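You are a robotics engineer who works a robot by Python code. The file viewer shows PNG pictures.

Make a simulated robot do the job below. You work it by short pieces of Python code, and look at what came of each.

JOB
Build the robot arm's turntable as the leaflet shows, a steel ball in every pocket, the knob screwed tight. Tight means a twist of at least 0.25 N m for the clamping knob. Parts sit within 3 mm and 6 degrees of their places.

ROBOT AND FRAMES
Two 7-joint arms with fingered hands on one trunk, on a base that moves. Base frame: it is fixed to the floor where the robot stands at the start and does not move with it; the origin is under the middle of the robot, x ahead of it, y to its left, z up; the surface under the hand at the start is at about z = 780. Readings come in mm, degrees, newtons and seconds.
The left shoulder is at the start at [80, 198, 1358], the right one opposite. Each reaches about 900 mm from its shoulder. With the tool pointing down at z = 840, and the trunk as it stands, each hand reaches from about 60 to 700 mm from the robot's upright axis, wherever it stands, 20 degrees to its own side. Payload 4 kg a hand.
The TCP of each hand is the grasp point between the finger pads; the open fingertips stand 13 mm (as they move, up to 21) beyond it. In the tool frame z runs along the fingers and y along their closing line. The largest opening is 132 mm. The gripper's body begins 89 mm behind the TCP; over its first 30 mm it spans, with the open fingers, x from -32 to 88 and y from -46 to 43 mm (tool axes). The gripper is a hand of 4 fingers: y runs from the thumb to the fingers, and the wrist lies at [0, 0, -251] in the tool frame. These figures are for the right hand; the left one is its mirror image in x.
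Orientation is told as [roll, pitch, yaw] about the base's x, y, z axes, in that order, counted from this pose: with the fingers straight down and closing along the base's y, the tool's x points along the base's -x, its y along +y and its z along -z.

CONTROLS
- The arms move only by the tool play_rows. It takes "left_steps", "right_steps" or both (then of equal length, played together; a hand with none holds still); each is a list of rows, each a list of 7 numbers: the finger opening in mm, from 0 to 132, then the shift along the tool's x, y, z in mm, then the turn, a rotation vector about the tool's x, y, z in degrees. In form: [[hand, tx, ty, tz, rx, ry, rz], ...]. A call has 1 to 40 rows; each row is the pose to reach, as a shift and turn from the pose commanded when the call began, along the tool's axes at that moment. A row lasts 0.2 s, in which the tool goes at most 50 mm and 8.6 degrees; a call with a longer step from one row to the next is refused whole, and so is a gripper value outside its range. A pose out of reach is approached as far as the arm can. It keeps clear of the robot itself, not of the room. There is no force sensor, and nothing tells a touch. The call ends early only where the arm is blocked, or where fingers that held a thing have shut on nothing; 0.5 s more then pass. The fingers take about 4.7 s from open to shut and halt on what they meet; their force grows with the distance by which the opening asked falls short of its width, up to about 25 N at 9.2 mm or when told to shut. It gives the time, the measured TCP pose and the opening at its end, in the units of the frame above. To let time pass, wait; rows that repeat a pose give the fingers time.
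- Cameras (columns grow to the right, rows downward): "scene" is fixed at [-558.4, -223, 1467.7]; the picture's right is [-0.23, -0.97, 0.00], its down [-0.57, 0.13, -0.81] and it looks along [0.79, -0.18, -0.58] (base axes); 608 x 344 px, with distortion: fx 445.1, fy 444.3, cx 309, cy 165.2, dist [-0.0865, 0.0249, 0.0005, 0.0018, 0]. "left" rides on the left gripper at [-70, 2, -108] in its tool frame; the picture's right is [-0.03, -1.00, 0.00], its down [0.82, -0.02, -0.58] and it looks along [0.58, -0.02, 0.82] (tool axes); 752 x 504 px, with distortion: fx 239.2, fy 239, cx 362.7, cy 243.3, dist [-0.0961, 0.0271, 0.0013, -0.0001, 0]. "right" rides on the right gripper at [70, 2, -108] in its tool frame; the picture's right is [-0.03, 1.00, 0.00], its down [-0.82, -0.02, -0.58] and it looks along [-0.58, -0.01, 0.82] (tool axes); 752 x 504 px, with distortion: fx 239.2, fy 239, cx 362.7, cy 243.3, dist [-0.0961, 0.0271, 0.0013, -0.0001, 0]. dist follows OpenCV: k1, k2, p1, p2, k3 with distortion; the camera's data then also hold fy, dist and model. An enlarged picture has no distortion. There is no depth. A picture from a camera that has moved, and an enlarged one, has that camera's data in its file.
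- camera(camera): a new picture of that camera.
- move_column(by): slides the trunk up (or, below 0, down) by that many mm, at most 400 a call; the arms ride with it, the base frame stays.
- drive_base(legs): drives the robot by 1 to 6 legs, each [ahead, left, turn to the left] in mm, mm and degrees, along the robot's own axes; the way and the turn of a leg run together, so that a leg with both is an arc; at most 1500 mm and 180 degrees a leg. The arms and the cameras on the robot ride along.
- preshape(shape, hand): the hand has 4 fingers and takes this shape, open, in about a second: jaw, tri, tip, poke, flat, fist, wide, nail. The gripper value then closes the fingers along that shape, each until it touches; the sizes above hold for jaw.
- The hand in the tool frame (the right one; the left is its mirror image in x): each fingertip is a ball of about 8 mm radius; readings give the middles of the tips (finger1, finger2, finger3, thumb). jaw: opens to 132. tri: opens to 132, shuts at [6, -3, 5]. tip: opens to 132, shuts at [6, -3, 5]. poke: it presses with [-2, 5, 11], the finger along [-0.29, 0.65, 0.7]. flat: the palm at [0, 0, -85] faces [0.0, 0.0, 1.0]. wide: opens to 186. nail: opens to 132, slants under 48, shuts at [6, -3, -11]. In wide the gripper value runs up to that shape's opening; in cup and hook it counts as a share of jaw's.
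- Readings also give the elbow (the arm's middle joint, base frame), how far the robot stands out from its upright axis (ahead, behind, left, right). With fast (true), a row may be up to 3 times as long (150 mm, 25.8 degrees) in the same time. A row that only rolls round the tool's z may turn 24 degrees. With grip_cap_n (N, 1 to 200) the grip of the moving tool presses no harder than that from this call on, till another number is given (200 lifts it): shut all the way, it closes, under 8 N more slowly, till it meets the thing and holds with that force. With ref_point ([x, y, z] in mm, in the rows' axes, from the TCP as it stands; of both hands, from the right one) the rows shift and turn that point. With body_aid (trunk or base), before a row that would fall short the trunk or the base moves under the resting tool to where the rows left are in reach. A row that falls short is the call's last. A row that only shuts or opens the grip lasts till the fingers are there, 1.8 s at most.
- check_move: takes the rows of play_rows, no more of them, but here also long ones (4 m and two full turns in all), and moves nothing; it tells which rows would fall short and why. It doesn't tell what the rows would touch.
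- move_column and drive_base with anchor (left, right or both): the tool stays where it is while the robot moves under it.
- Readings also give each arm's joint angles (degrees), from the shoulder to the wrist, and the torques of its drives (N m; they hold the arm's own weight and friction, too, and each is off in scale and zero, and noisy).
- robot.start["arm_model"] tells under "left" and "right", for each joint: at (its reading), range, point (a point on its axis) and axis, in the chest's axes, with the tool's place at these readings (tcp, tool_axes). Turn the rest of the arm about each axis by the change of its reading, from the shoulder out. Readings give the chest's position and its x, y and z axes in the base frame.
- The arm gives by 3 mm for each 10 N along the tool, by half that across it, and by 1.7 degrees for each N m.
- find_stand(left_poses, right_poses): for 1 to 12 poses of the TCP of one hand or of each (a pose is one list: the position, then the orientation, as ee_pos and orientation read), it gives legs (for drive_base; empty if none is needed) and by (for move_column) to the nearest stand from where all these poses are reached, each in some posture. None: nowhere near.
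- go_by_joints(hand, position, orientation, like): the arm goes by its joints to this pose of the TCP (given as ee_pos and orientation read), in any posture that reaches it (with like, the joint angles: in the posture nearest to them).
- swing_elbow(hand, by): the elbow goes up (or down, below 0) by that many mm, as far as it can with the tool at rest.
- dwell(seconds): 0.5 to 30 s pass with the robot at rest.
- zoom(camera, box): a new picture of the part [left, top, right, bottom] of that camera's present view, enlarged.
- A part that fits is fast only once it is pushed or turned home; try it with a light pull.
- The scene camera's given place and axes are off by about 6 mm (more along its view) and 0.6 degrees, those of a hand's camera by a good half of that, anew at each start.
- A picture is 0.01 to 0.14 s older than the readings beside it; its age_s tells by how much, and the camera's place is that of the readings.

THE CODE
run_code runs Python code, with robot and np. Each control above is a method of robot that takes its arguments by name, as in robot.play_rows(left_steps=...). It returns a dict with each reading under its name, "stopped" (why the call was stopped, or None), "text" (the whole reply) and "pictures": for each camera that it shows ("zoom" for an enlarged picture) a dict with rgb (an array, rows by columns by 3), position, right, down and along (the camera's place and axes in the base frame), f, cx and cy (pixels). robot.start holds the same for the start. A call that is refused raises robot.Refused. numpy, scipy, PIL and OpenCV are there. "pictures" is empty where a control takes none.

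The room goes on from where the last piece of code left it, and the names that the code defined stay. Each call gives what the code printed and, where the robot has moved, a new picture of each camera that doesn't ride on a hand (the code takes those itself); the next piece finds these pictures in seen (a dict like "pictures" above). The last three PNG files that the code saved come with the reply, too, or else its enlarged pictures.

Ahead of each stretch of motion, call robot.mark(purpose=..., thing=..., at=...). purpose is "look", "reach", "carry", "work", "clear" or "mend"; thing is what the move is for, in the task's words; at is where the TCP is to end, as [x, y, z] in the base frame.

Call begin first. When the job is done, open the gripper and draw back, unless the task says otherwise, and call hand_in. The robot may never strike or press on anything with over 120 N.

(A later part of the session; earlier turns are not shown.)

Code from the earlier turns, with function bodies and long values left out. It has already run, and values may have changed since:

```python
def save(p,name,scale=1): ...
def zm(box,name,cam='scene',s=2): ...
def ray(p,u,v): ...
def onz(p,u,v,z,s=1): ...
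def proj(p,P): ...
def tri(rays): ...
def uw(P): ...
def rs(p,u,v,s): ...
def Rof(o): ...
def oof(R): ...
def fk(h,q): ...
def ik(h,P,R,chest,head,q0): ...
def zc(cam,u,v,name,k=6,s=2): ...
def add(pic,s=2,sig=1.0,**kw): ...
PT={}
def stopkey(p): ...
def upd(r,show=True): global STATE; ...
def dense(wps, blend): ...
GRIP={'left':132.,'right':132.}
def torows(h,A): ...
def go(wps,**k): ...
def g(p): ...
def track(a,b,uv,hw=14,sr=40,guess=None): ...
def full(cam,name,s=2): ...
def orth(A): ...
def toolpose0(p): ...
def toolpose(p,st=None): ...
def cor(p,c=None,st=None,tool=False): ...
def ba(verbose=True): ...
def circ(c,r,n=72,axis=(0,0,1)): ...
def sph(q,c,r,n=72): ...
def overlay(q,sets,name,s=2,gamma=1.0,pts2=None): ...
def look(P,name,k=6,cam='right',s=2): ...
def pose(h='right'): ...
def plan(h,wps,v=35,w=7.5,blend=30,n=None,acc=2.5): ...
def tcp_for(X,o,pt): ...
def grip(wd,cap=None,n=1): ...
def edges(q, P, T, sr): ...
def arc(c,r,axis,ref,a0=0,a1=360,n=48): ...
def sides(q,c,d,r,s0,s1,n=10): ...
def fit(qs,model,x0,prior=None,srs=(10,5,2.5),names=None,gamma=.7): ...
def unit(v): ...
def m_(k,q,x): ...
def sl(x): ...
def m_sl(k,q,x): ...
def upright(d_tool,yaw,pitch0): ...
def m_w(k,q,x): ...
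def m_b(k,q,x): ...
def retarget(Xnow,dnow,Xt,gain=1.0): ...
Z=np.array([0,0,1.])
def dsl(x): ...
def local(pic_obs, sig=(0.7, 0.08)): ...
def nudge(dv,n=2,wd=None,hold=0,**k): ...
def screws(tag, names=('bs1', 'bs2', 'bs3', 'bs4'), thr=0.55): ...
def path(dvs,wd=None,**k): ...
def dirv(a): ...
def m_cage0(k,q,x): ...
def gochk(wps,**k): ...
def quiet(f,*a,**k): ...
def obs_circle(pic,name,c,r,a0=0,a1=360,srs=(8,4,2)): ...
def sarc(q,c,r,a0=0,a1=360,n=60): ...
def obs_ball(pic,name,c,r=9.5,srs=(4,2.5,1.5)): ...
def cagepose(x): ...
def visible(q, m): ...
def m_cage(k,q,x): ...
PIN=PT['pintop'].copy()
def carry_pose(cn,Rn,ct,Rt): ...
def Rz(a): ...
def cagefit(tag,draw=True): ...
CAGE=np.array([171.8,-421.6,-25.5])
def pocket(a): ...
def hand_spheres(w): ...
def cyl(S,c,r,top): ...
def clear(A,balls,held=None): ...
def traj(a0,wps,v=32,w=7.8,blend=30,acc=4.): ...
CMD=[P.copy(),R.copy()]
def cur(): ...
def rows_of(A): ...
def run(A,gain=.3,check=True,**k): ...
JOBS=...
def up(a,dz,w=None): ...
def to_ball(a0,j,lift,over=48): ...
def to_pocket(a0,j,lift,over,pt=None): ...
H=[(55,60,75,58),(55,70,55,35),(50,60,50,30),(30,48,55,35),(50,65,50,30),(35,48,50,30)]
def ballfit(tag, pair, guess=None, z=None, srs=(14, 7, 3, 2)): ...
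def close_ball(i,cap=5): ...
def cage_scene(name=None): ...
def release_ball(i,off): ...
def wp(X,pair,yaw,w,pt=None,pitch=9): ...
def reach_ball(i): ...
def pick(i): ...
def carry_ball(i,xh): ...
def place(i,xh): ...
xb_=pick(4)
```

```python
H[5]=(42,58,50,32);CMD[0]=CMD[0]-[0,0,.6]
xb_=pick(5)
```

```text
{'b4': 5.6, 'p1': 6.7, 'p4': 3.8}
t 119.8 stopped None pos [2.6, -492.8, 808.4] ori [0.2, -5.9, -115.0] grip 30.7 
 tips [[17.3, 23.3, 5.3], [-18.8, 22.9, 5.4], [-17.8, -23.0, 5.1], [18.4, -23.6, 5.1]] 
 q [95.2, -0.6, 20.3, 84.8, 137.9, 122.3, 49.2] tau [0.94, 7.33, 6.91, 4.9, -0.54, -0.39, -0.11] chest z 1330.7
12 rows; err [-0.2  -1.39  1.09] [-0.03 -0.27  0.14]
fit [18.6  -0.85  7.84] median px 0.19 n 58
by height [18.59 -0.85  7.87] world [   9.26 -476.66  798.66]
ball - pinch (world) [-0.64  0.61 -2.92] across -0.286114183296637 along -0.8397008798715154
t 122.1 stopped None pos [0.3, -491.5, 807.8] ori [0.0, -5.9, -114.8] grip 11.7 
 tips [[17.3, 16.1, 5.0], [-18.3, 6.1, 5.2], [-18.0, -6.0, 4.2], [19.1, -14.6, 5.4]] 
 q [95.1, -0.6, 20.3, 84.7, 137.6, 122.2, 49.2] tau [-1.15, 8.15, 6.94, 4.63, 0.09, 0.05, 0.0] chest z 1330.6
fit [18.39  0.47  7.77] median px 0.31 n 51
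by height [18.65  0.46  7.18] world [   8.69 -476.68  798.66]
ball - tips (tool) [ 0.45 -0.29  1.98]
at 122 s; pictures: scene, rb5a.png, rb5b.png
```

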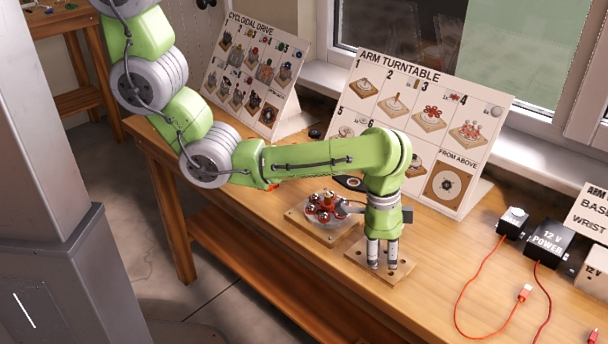

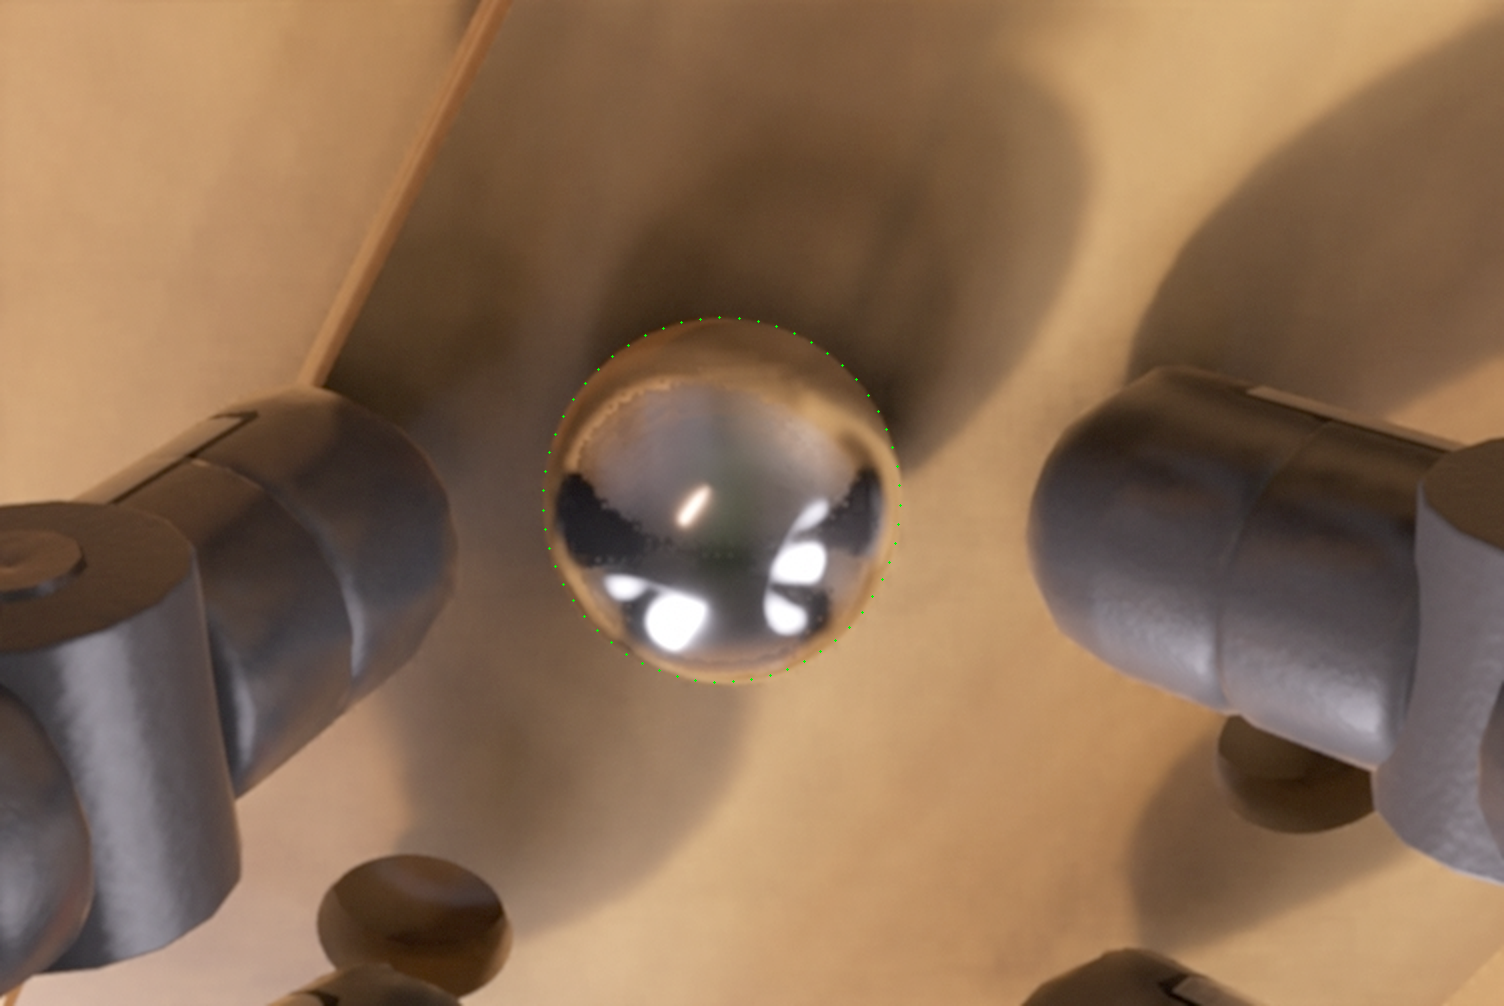

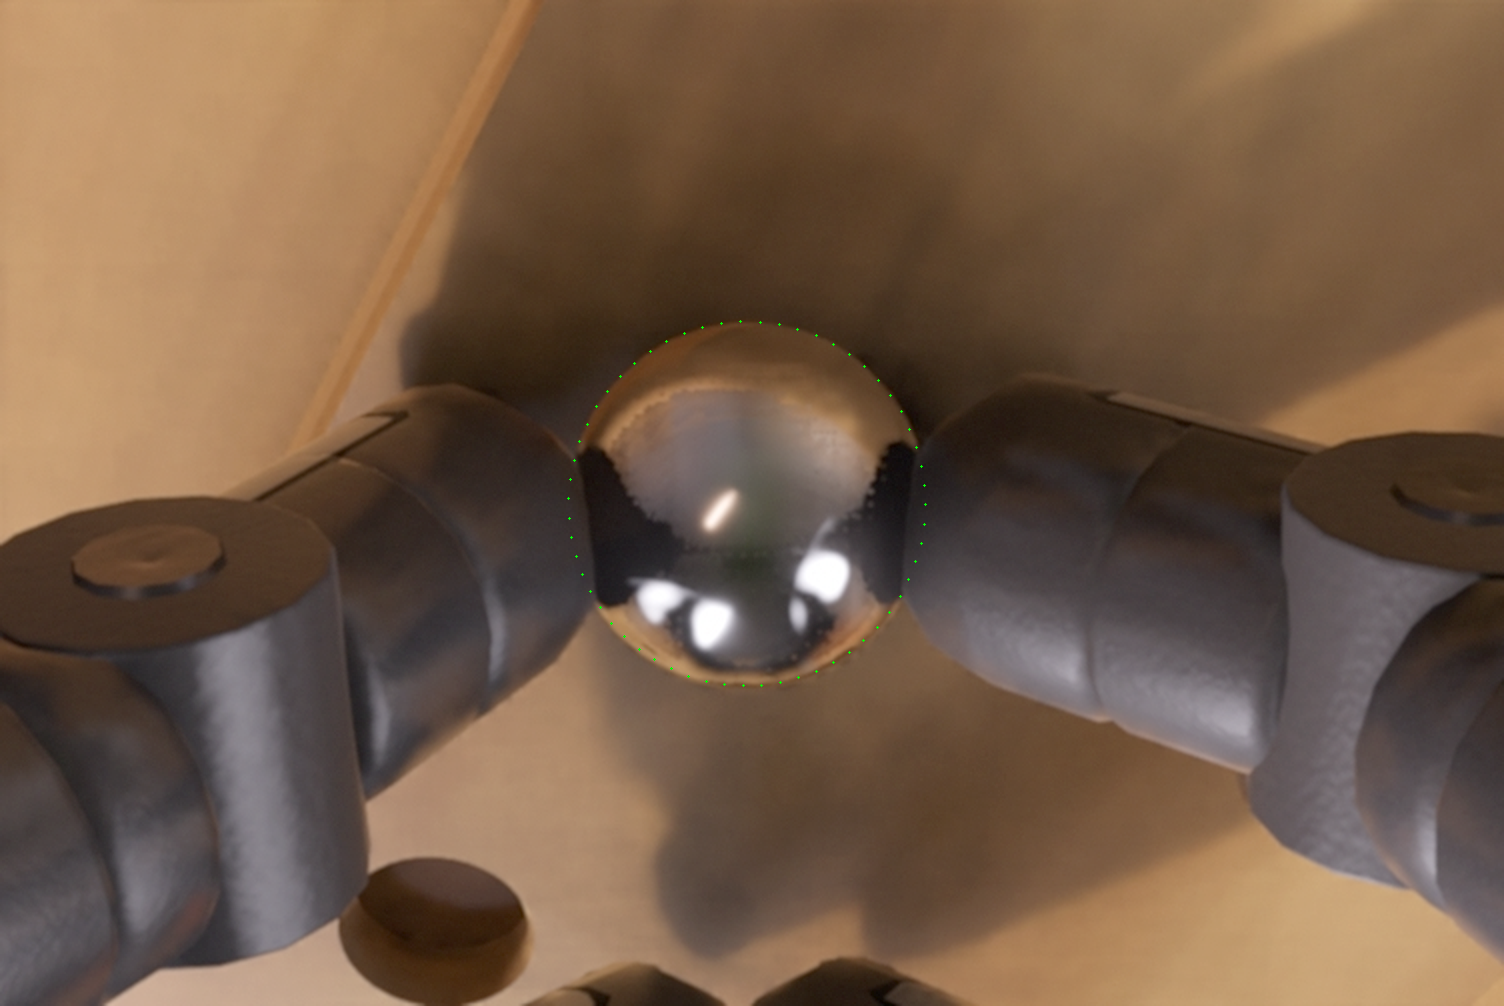

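```python
off=place(5,xb_+[-.3,.3,1.0]);look(PT['plate0'],'sp',6,'scene');
```

```text
fit [ 172.79 -420.87  -25.58] median px 0.23 n 198
{'hub': 13.1, 'p2': 5.9, 'p4': 6.0}
t 124.9 stopped None pos [128.0, -451.3, 832.7] ori [-0.2, -8.9, -144.8] grip 11.6 
 tips [[17.3, 16.1, 5.0], [-18.3, 6.1, 5.2], [-18.0, -6.0, 4.2], [19.1, -14.6, 5.4]] 
 q [73.3, -12.6, 20.8, 103.0, 122.9, 134.0, 91.2] tau [0.21, 6.59, 7.65, 6.24, -0.3, -0.4, -0.04] chest z 1330.6
13 rows; err [ 1.1  -0.45 -1.05] [0.12 0.06 0.2 ]
fit [18.33  0.27  7.58] median px 0.42 n 50
ball - pocket [1.05 1.14 3.2 ]
t 126.1 stopped None pos [125.9, -451.5, 832.4] ori [-0.1, -8.9, -144.8] grip 28.7 
 tips [[17.5, 21.7, 4.8], [-17.6, 20.4, 5.0], [-17.9, -21.1, 5.0], [18.7, -22.8, 5.0]] 
 q [73.5, -12.7, 20.8, 103.0, 123.1, 133.8, 91.2] tau [-0.46, 6.81, 7.8, 6.12, -0.31, -0.29, -0.06] chest z 1330.6
fit [17.23  0.76 10.77] median px 0.15 n 60
ball - pocket [-1.65 -0.8   0.17]
at 126 s; pictures: scene, rb5f.png, sb.png, sp.png
```

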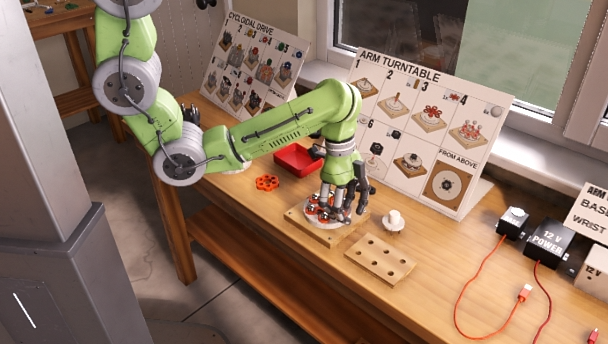

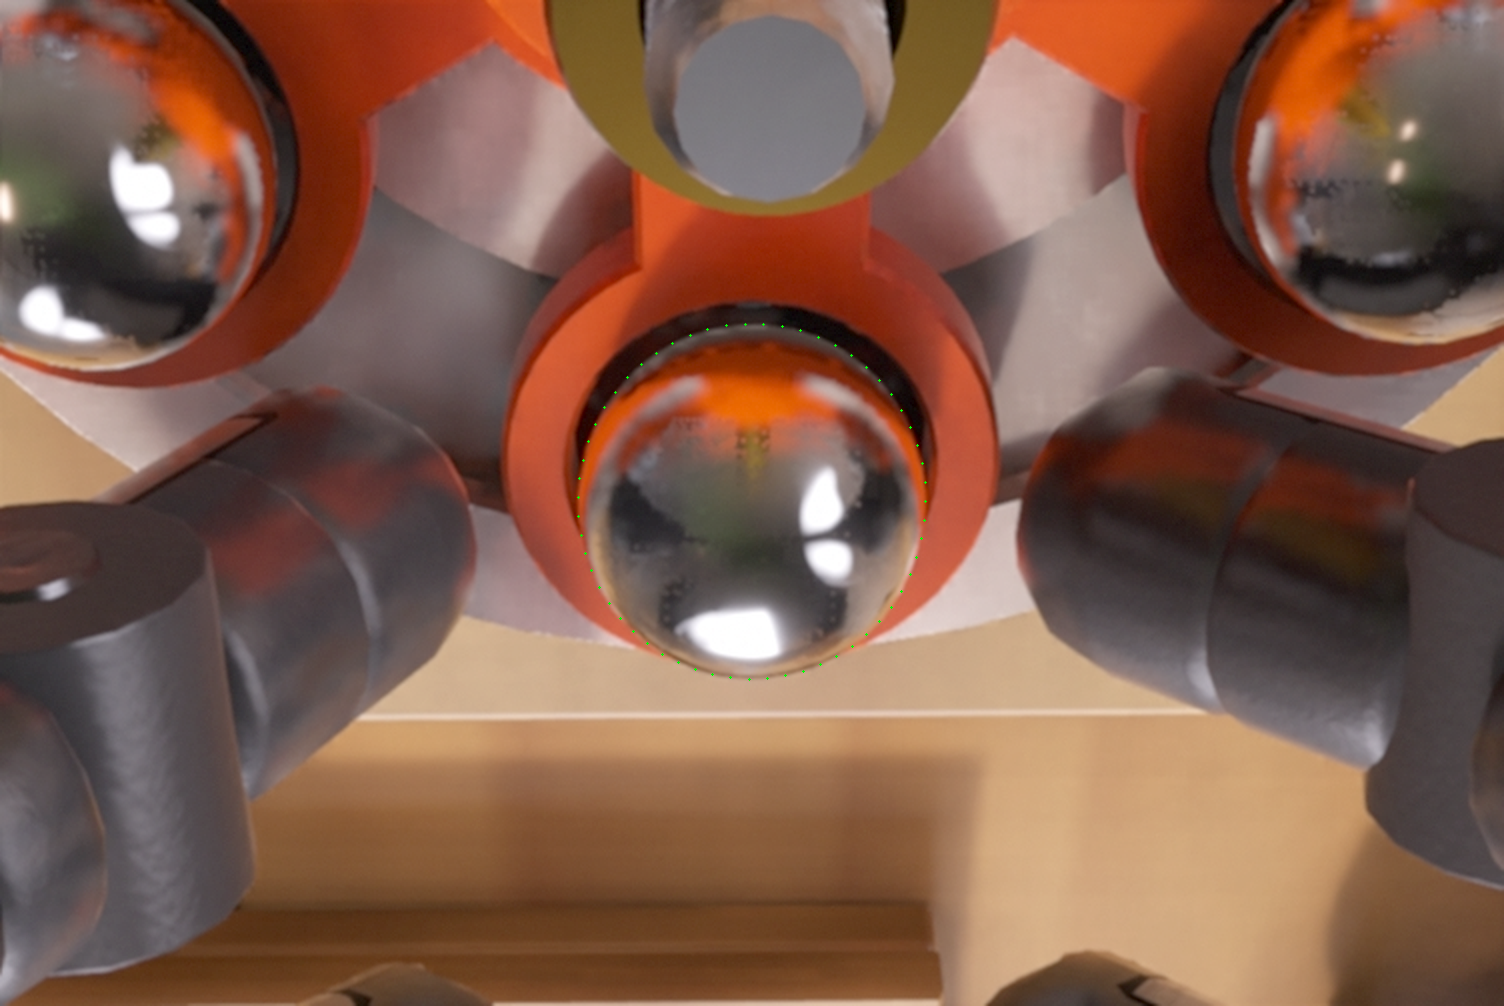

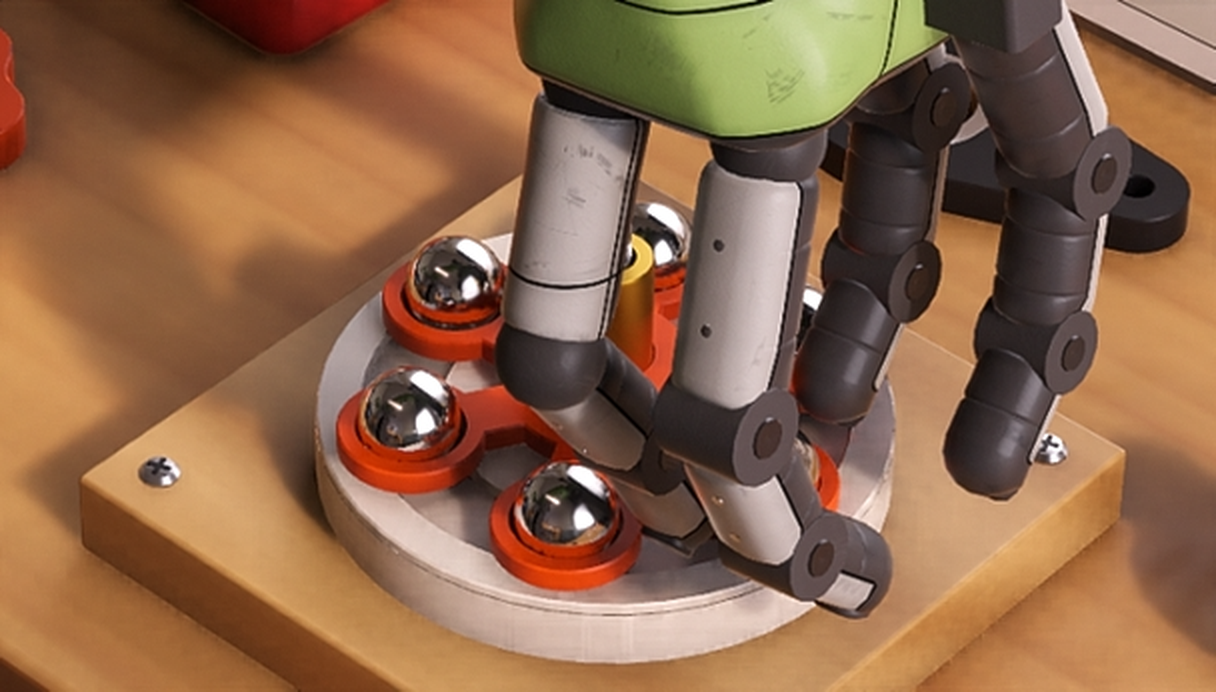

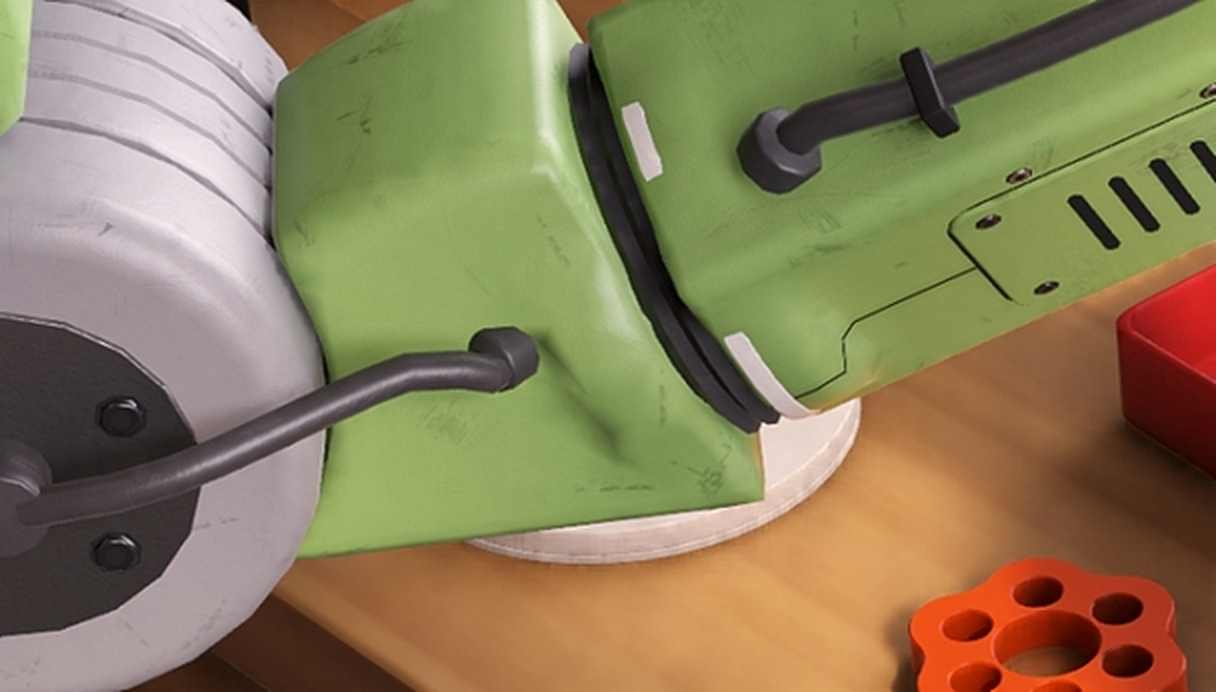

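```python
def m_p0(k,q,x):
    c=x[:3];v=q['position']-c
    return [arc(c,x[3],Z,v),arc(c,x[4],Z,v),arc(c-[0,0,x[5]],x[6],Z,v,100,260),arc(c-[0,0,x[5]],x[6],Z,v,-60,60,20)]
xp=fit([cor('ref2'),cor('l1c'),cor('r1a')],m_p0,[*PT['plate0'],8.6,18.6,12,53.7],srs=(3,2,1.5),names=[None,'a.png',None])
print([round(np.degrees(np.arctan2(*(PT[n]-PT['plate0'])[[1,0]]))%90,1) for n in('phXp','phYp','phXm','phYm')])
PL=xp[:3].copy();YP=-68
g_=wp(PL+[0,0,-3.6],1,YP,50,pitch=6);a=cur()
A=traj(a,[up(a,58),[330,-395,895,0,-6,-100,44],up(g_,70),up(g_,22)],blend=[32,90,35],acc=4,v=34);print(len(A),clear(A,{'p%d'%n:pocket(JOBS[n][3]) for n in range(6)}))
robot.mark(purpose='reach',thing='top plate',at=g_[:3]);run(A)
look(PL-[0,0,12],'r30',2.4);look(PIN-[0,0,30],'s30',6,'scene');
```

```text
fit [ 443.46 -225.36  800.87    8.42   18.79   12.13   53.98] median px 0.25 n 466
[np.float64(68.5), np.float64(67.7), np.float64(68.2), np.float64(67.8)]
18 {'p2': 7.5, 'p4': 7.4, 'p5': 6.9}
t 130.0 stopped None pos [449.6, -238.6, 826.2] ori [-0.1, -5.9, -68.1] grip 49.0 
 tips [[18.3, 33.0, 6.4], [-18.1, 32.7, 5.1], [-18.1, -33.6, 6.2], [17.9, -33.2, 5.1]] 
 q [3.5, -18.3, 21.1, 106.7, 126.3, 133.2, 85.9] tau [0.09, 4.84, 7.04, 6.51, -0.19, -0.33, 0.0] chest z 1333.7
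18 rows; err [-0.09  1.89  0.2 ] [ 0.01  0.08 -0.1 ]
at 130 s; pictures: scene, a.png, r30.png, s30.png
```

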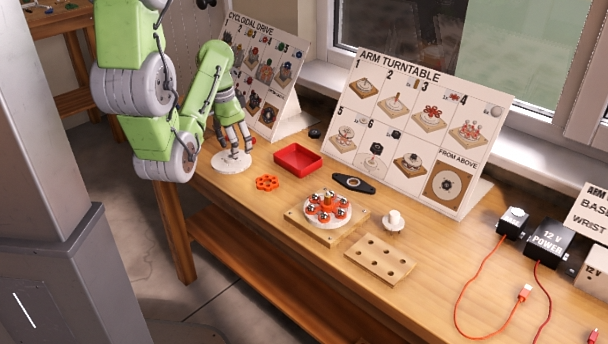

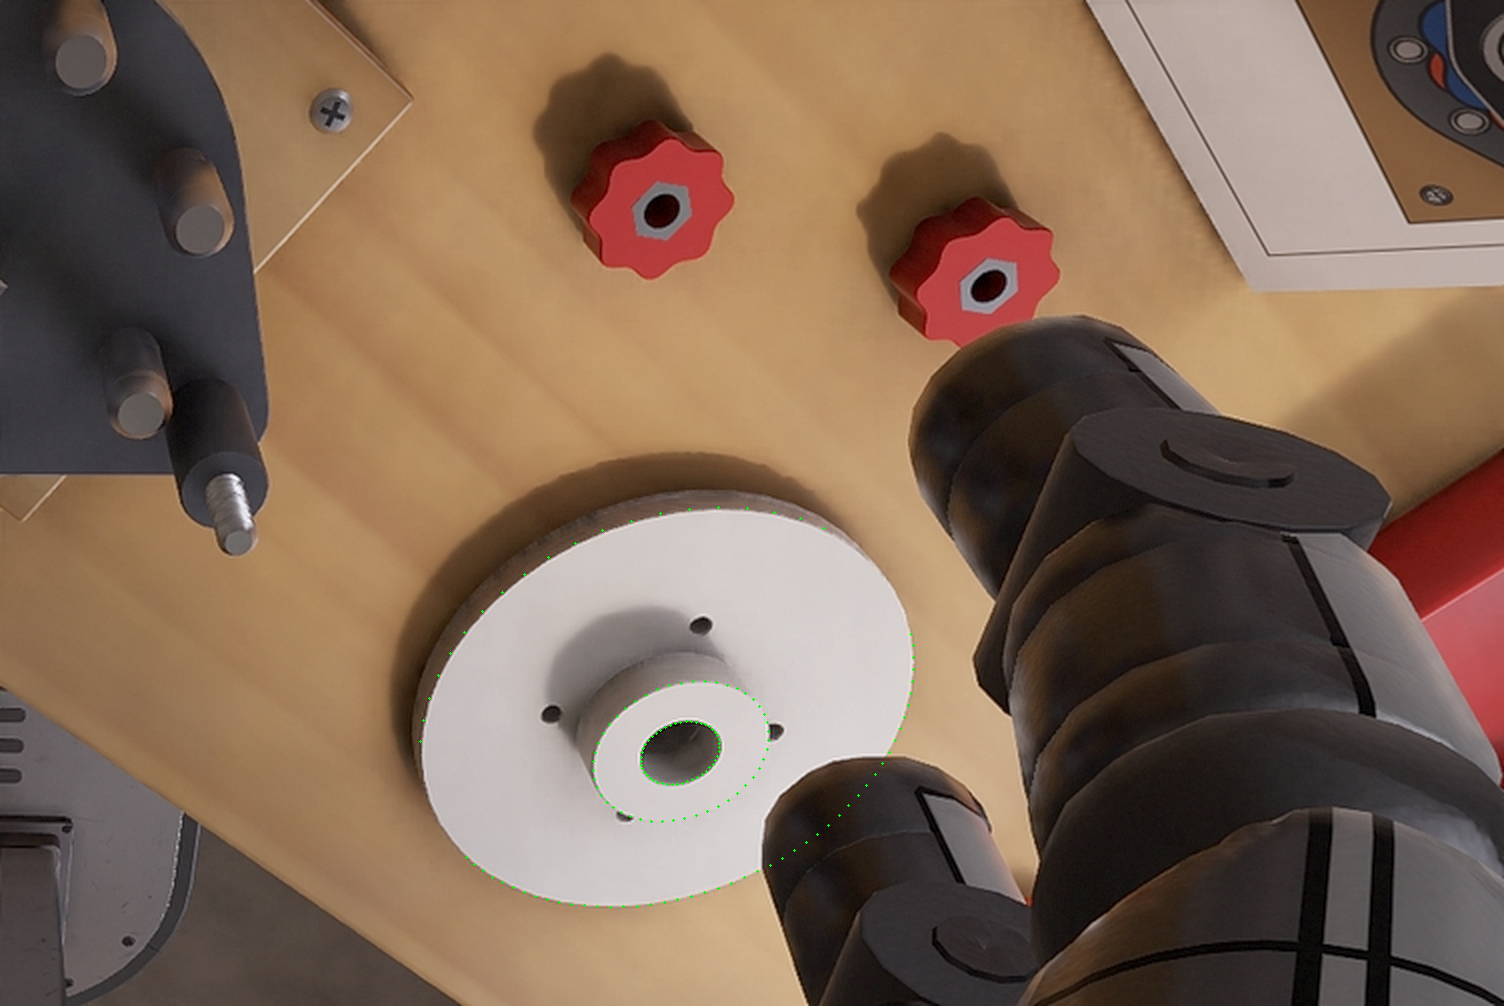

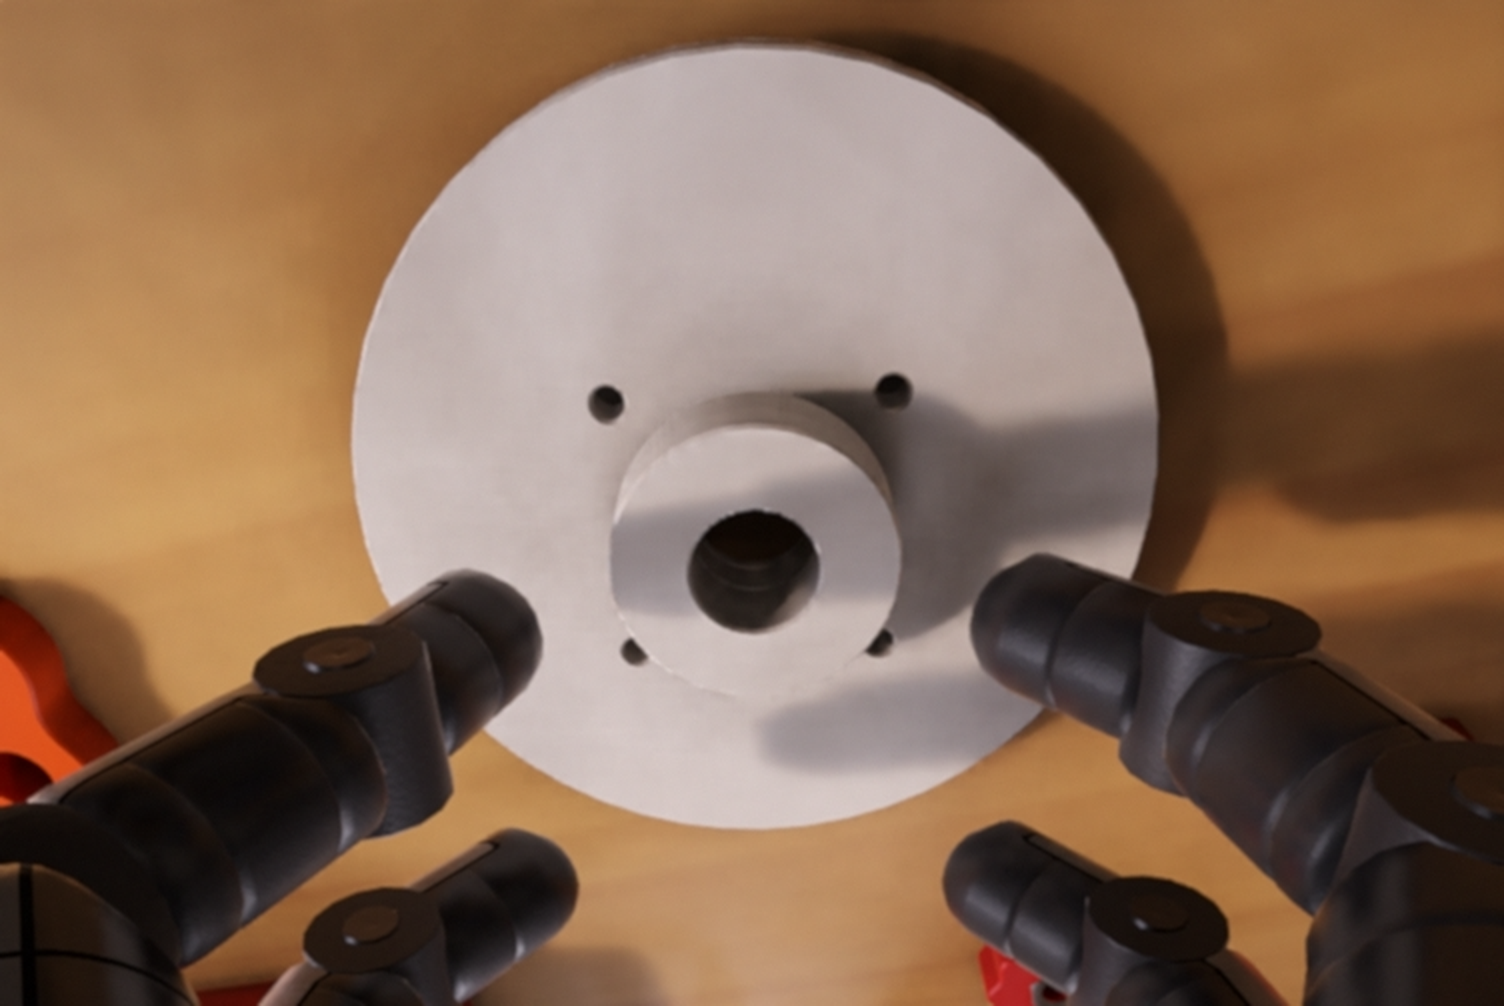

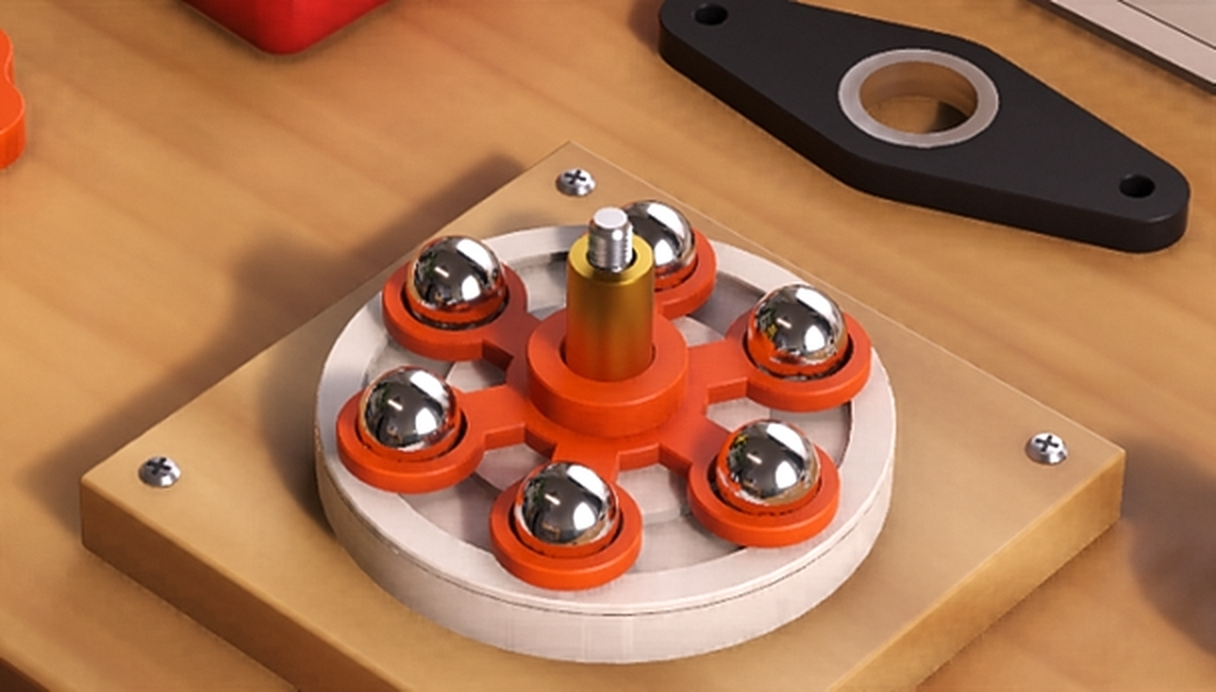

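```python
print(cur(), pose()[0], GRIP)
full('right','r31')
```

```text
[ 449.95 -240.91  826.19   -0.02   -5.99  -68.03   50.  ] [ 449.88 -239.58  826.32] {'left': 132.0, 'right': 50.0}
at 130 s; pictures: r31.png
```

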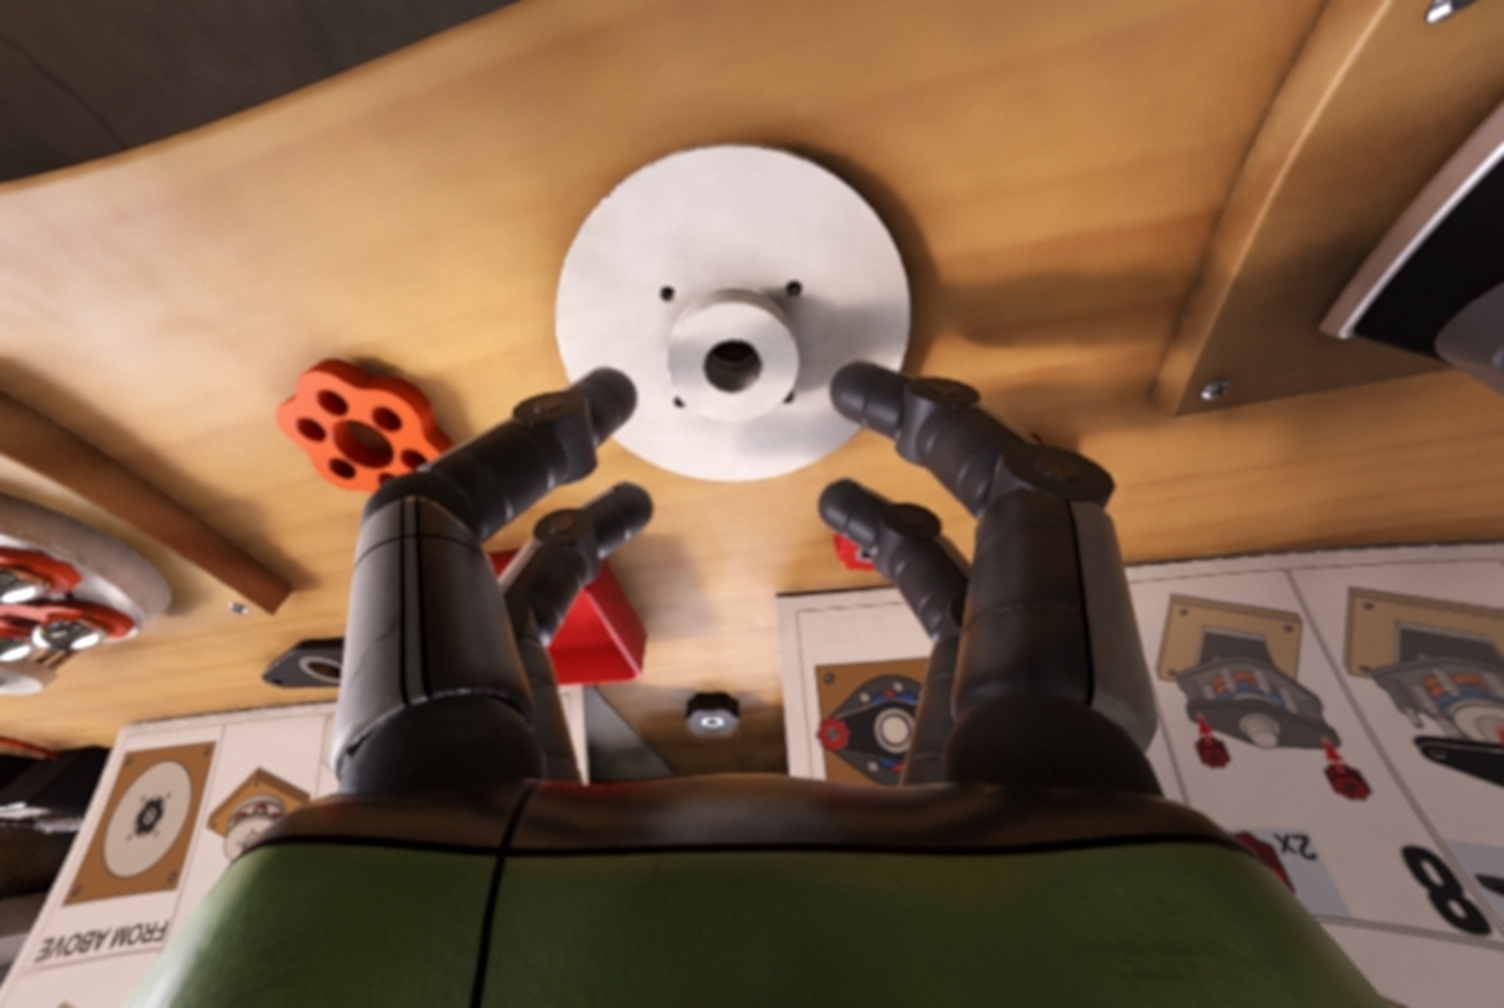

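```python
look(PT['knob0'],'r31k',6)
g_=wp(PL+[0,0,-3.6],1,YP,50,pitch=6);print(g_)
robot.mark(purpose='reach',thing='top plate',at=[float(v) for v in g_[:3]])
r=run(traj(cur(),[g_],v=10,acc=2.5))
print(r['text'])
full('right','r32')
```

```text
[np.float64(449.9735621505662), np.float64(-241.47606768592965), np.float64(804.1262430563495), 0, -6, -68, 50]
t 131.1 stopped None pos [449.5, -241.1, 806.0] ori [0.2, -5.9, -68.1] grip 49.0 
 tips [[18.1, 31.9, 5.4], [-18.1, 32.7, 5.1], [-18.1, -33.6, 6.2], [17.9, -33.2, 5.1]] 
 q [3.9, -17.1, 17.8, 105.3, 130.7, 126.9, 89.9] tau [0.27, 4.21, 4.77, 4.06, -0.28, -0.15, -0.01] chest z 1334.6
4 rows; err [0.49 0.15 1.84] [ 0.15 -0.27 -0.07]
clock: 131.1
left_ee_pos: [699.1, 381.2, 977.2]
left_orientation: [-0.1, 0.0, 55.1]
left_grip_width: 132.0
left_shape: jaw
left_fingertips: [[-18.5, 74.1, 5.0], [18.3, 73.7, 5.4], [18.9, -73.9, 4.9], [-18.1, -74.3, 4.7]]
left_joint angles: [33.9, -8.9, 69.1, 58.1, 104.8, 165.0, -125.9]
left_joint torques: [-2.23, 16.3, 16.43, 6.63, -0.13, -0.03, 0.24]
left_elbow: [421.3, 305.0, 1116.3]
right_ee_pos: [449.5, -241.1, 806.0]
right_orientation: [0.2, -5.9, -68.1]
right_grip_width: 49.0
right_shape: tri
right_fingertips: [[18.1, 31.9, 5.4], [-18.1, 32.7, 5.1], [-18.1, -33.6, 6.2], [17.9, -33.2, 5.1]]
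right_joint angles: [3.9, -17.1, 17.8, 105.3, 130.7, 126.9, 89.9]
right_joint torques: [0.27, 4.21, 4.77, 4.06, -0.28, -0.15, -0.01]
right_elbow: [157.7, -105.4, 1007.3]
right joints allow a turn about the tool's z of: [80.0, -270.0]
trunk travel left (down, up): [-740.0, 100.0]
robot x, y, heading: [154.4, 104.2, -18.2]
stands out: [520.0, 275.0, 528.0, 297.0]
chest position: [156.0, 105.3, 1334.6]
chest axes: [[0.9498, -0.3128, -0.001], [0.3128, 0.9498, -0.0008], [0.0012, 0.0005, 1.0]]
at 131 s; pictures: scene, r31k.png, r32.png
```

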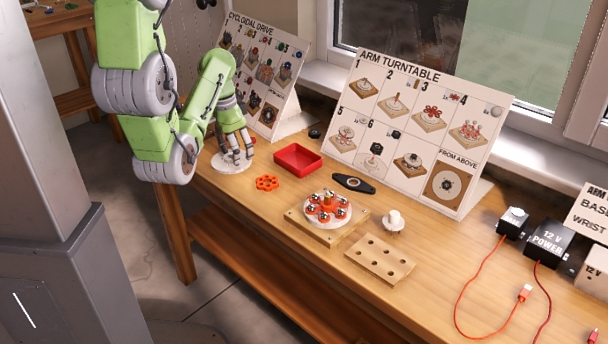

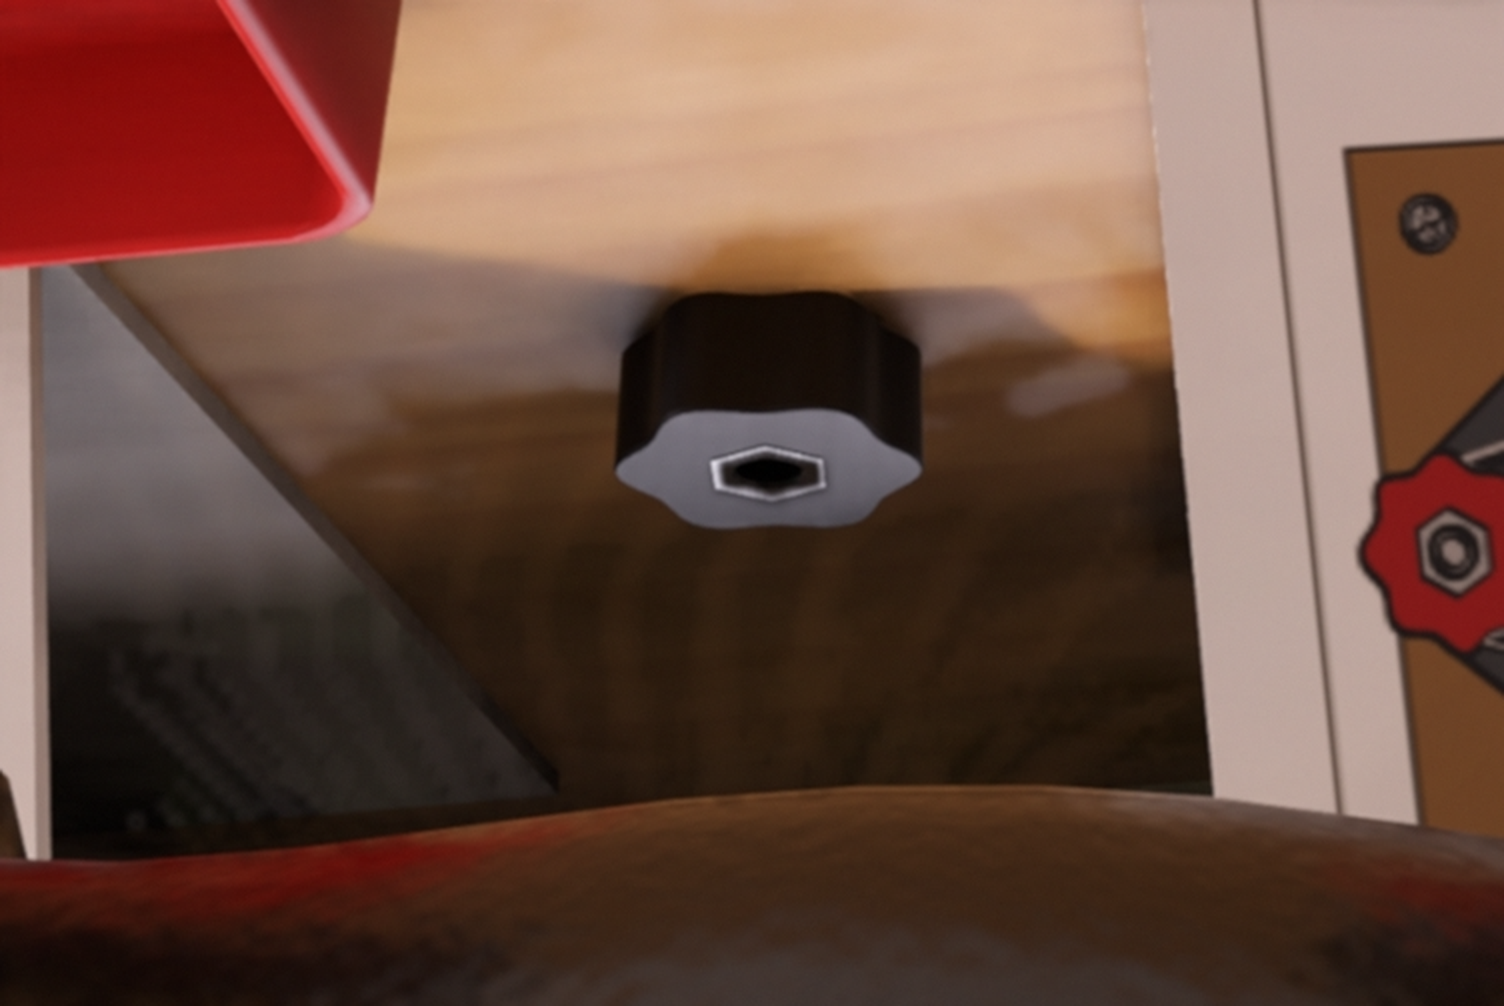

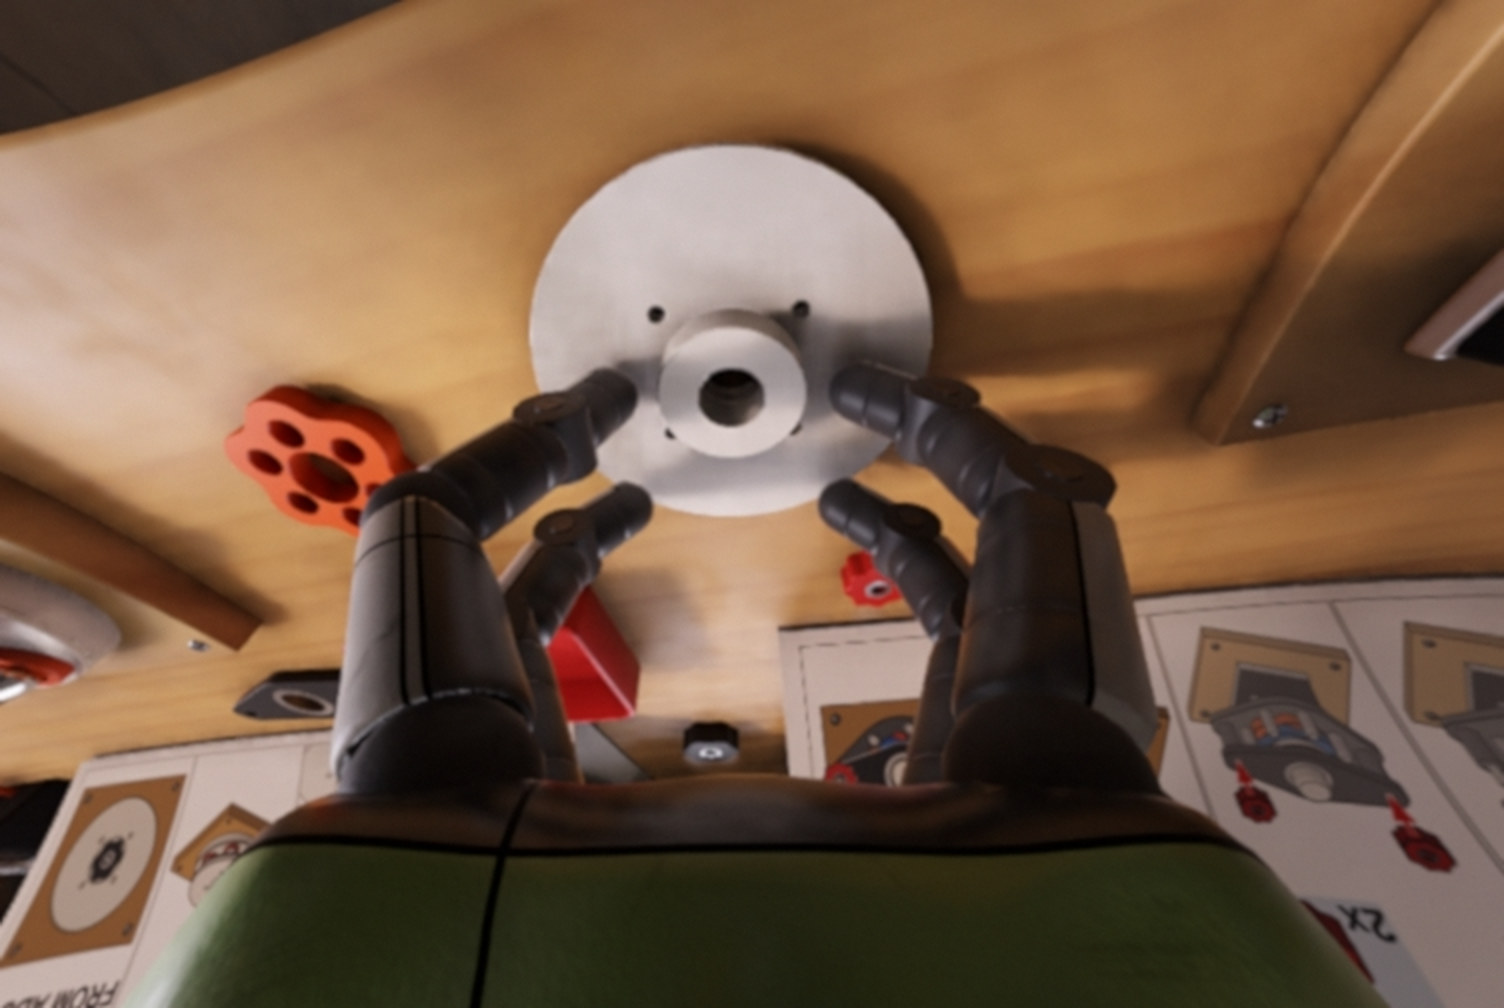

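```python
r=grip(0,8)
print(r['text'][:100])
full('right','r33')
```

```text
t 133.7 stopped None pos [449.5, -241.3, 805.6] ori [0.1, -6.0, -68.2] grip 22.3 
 tips [[18.2, 23.9, 5.5], [-18.3, 8.5, 5.6], [-17.9, -2.6, 5.2], [18.7, -25.5, 4.6]] 
 q [3.9, -17.0, 17.8, 105.1, 130.6, 127.1, 89.9] tau [-0.3, 4.17, 5.0, 4.88, -0.31, -0.21, -0.06] chest z 1334.5
clock: 133.7
left_ee_pos: [699.4, 381.1, 977.3]
left_orientation: [-0.1, 0.0, 55.1]
left_grip_width:
at 134 s; pictures: scene, r33.png
```

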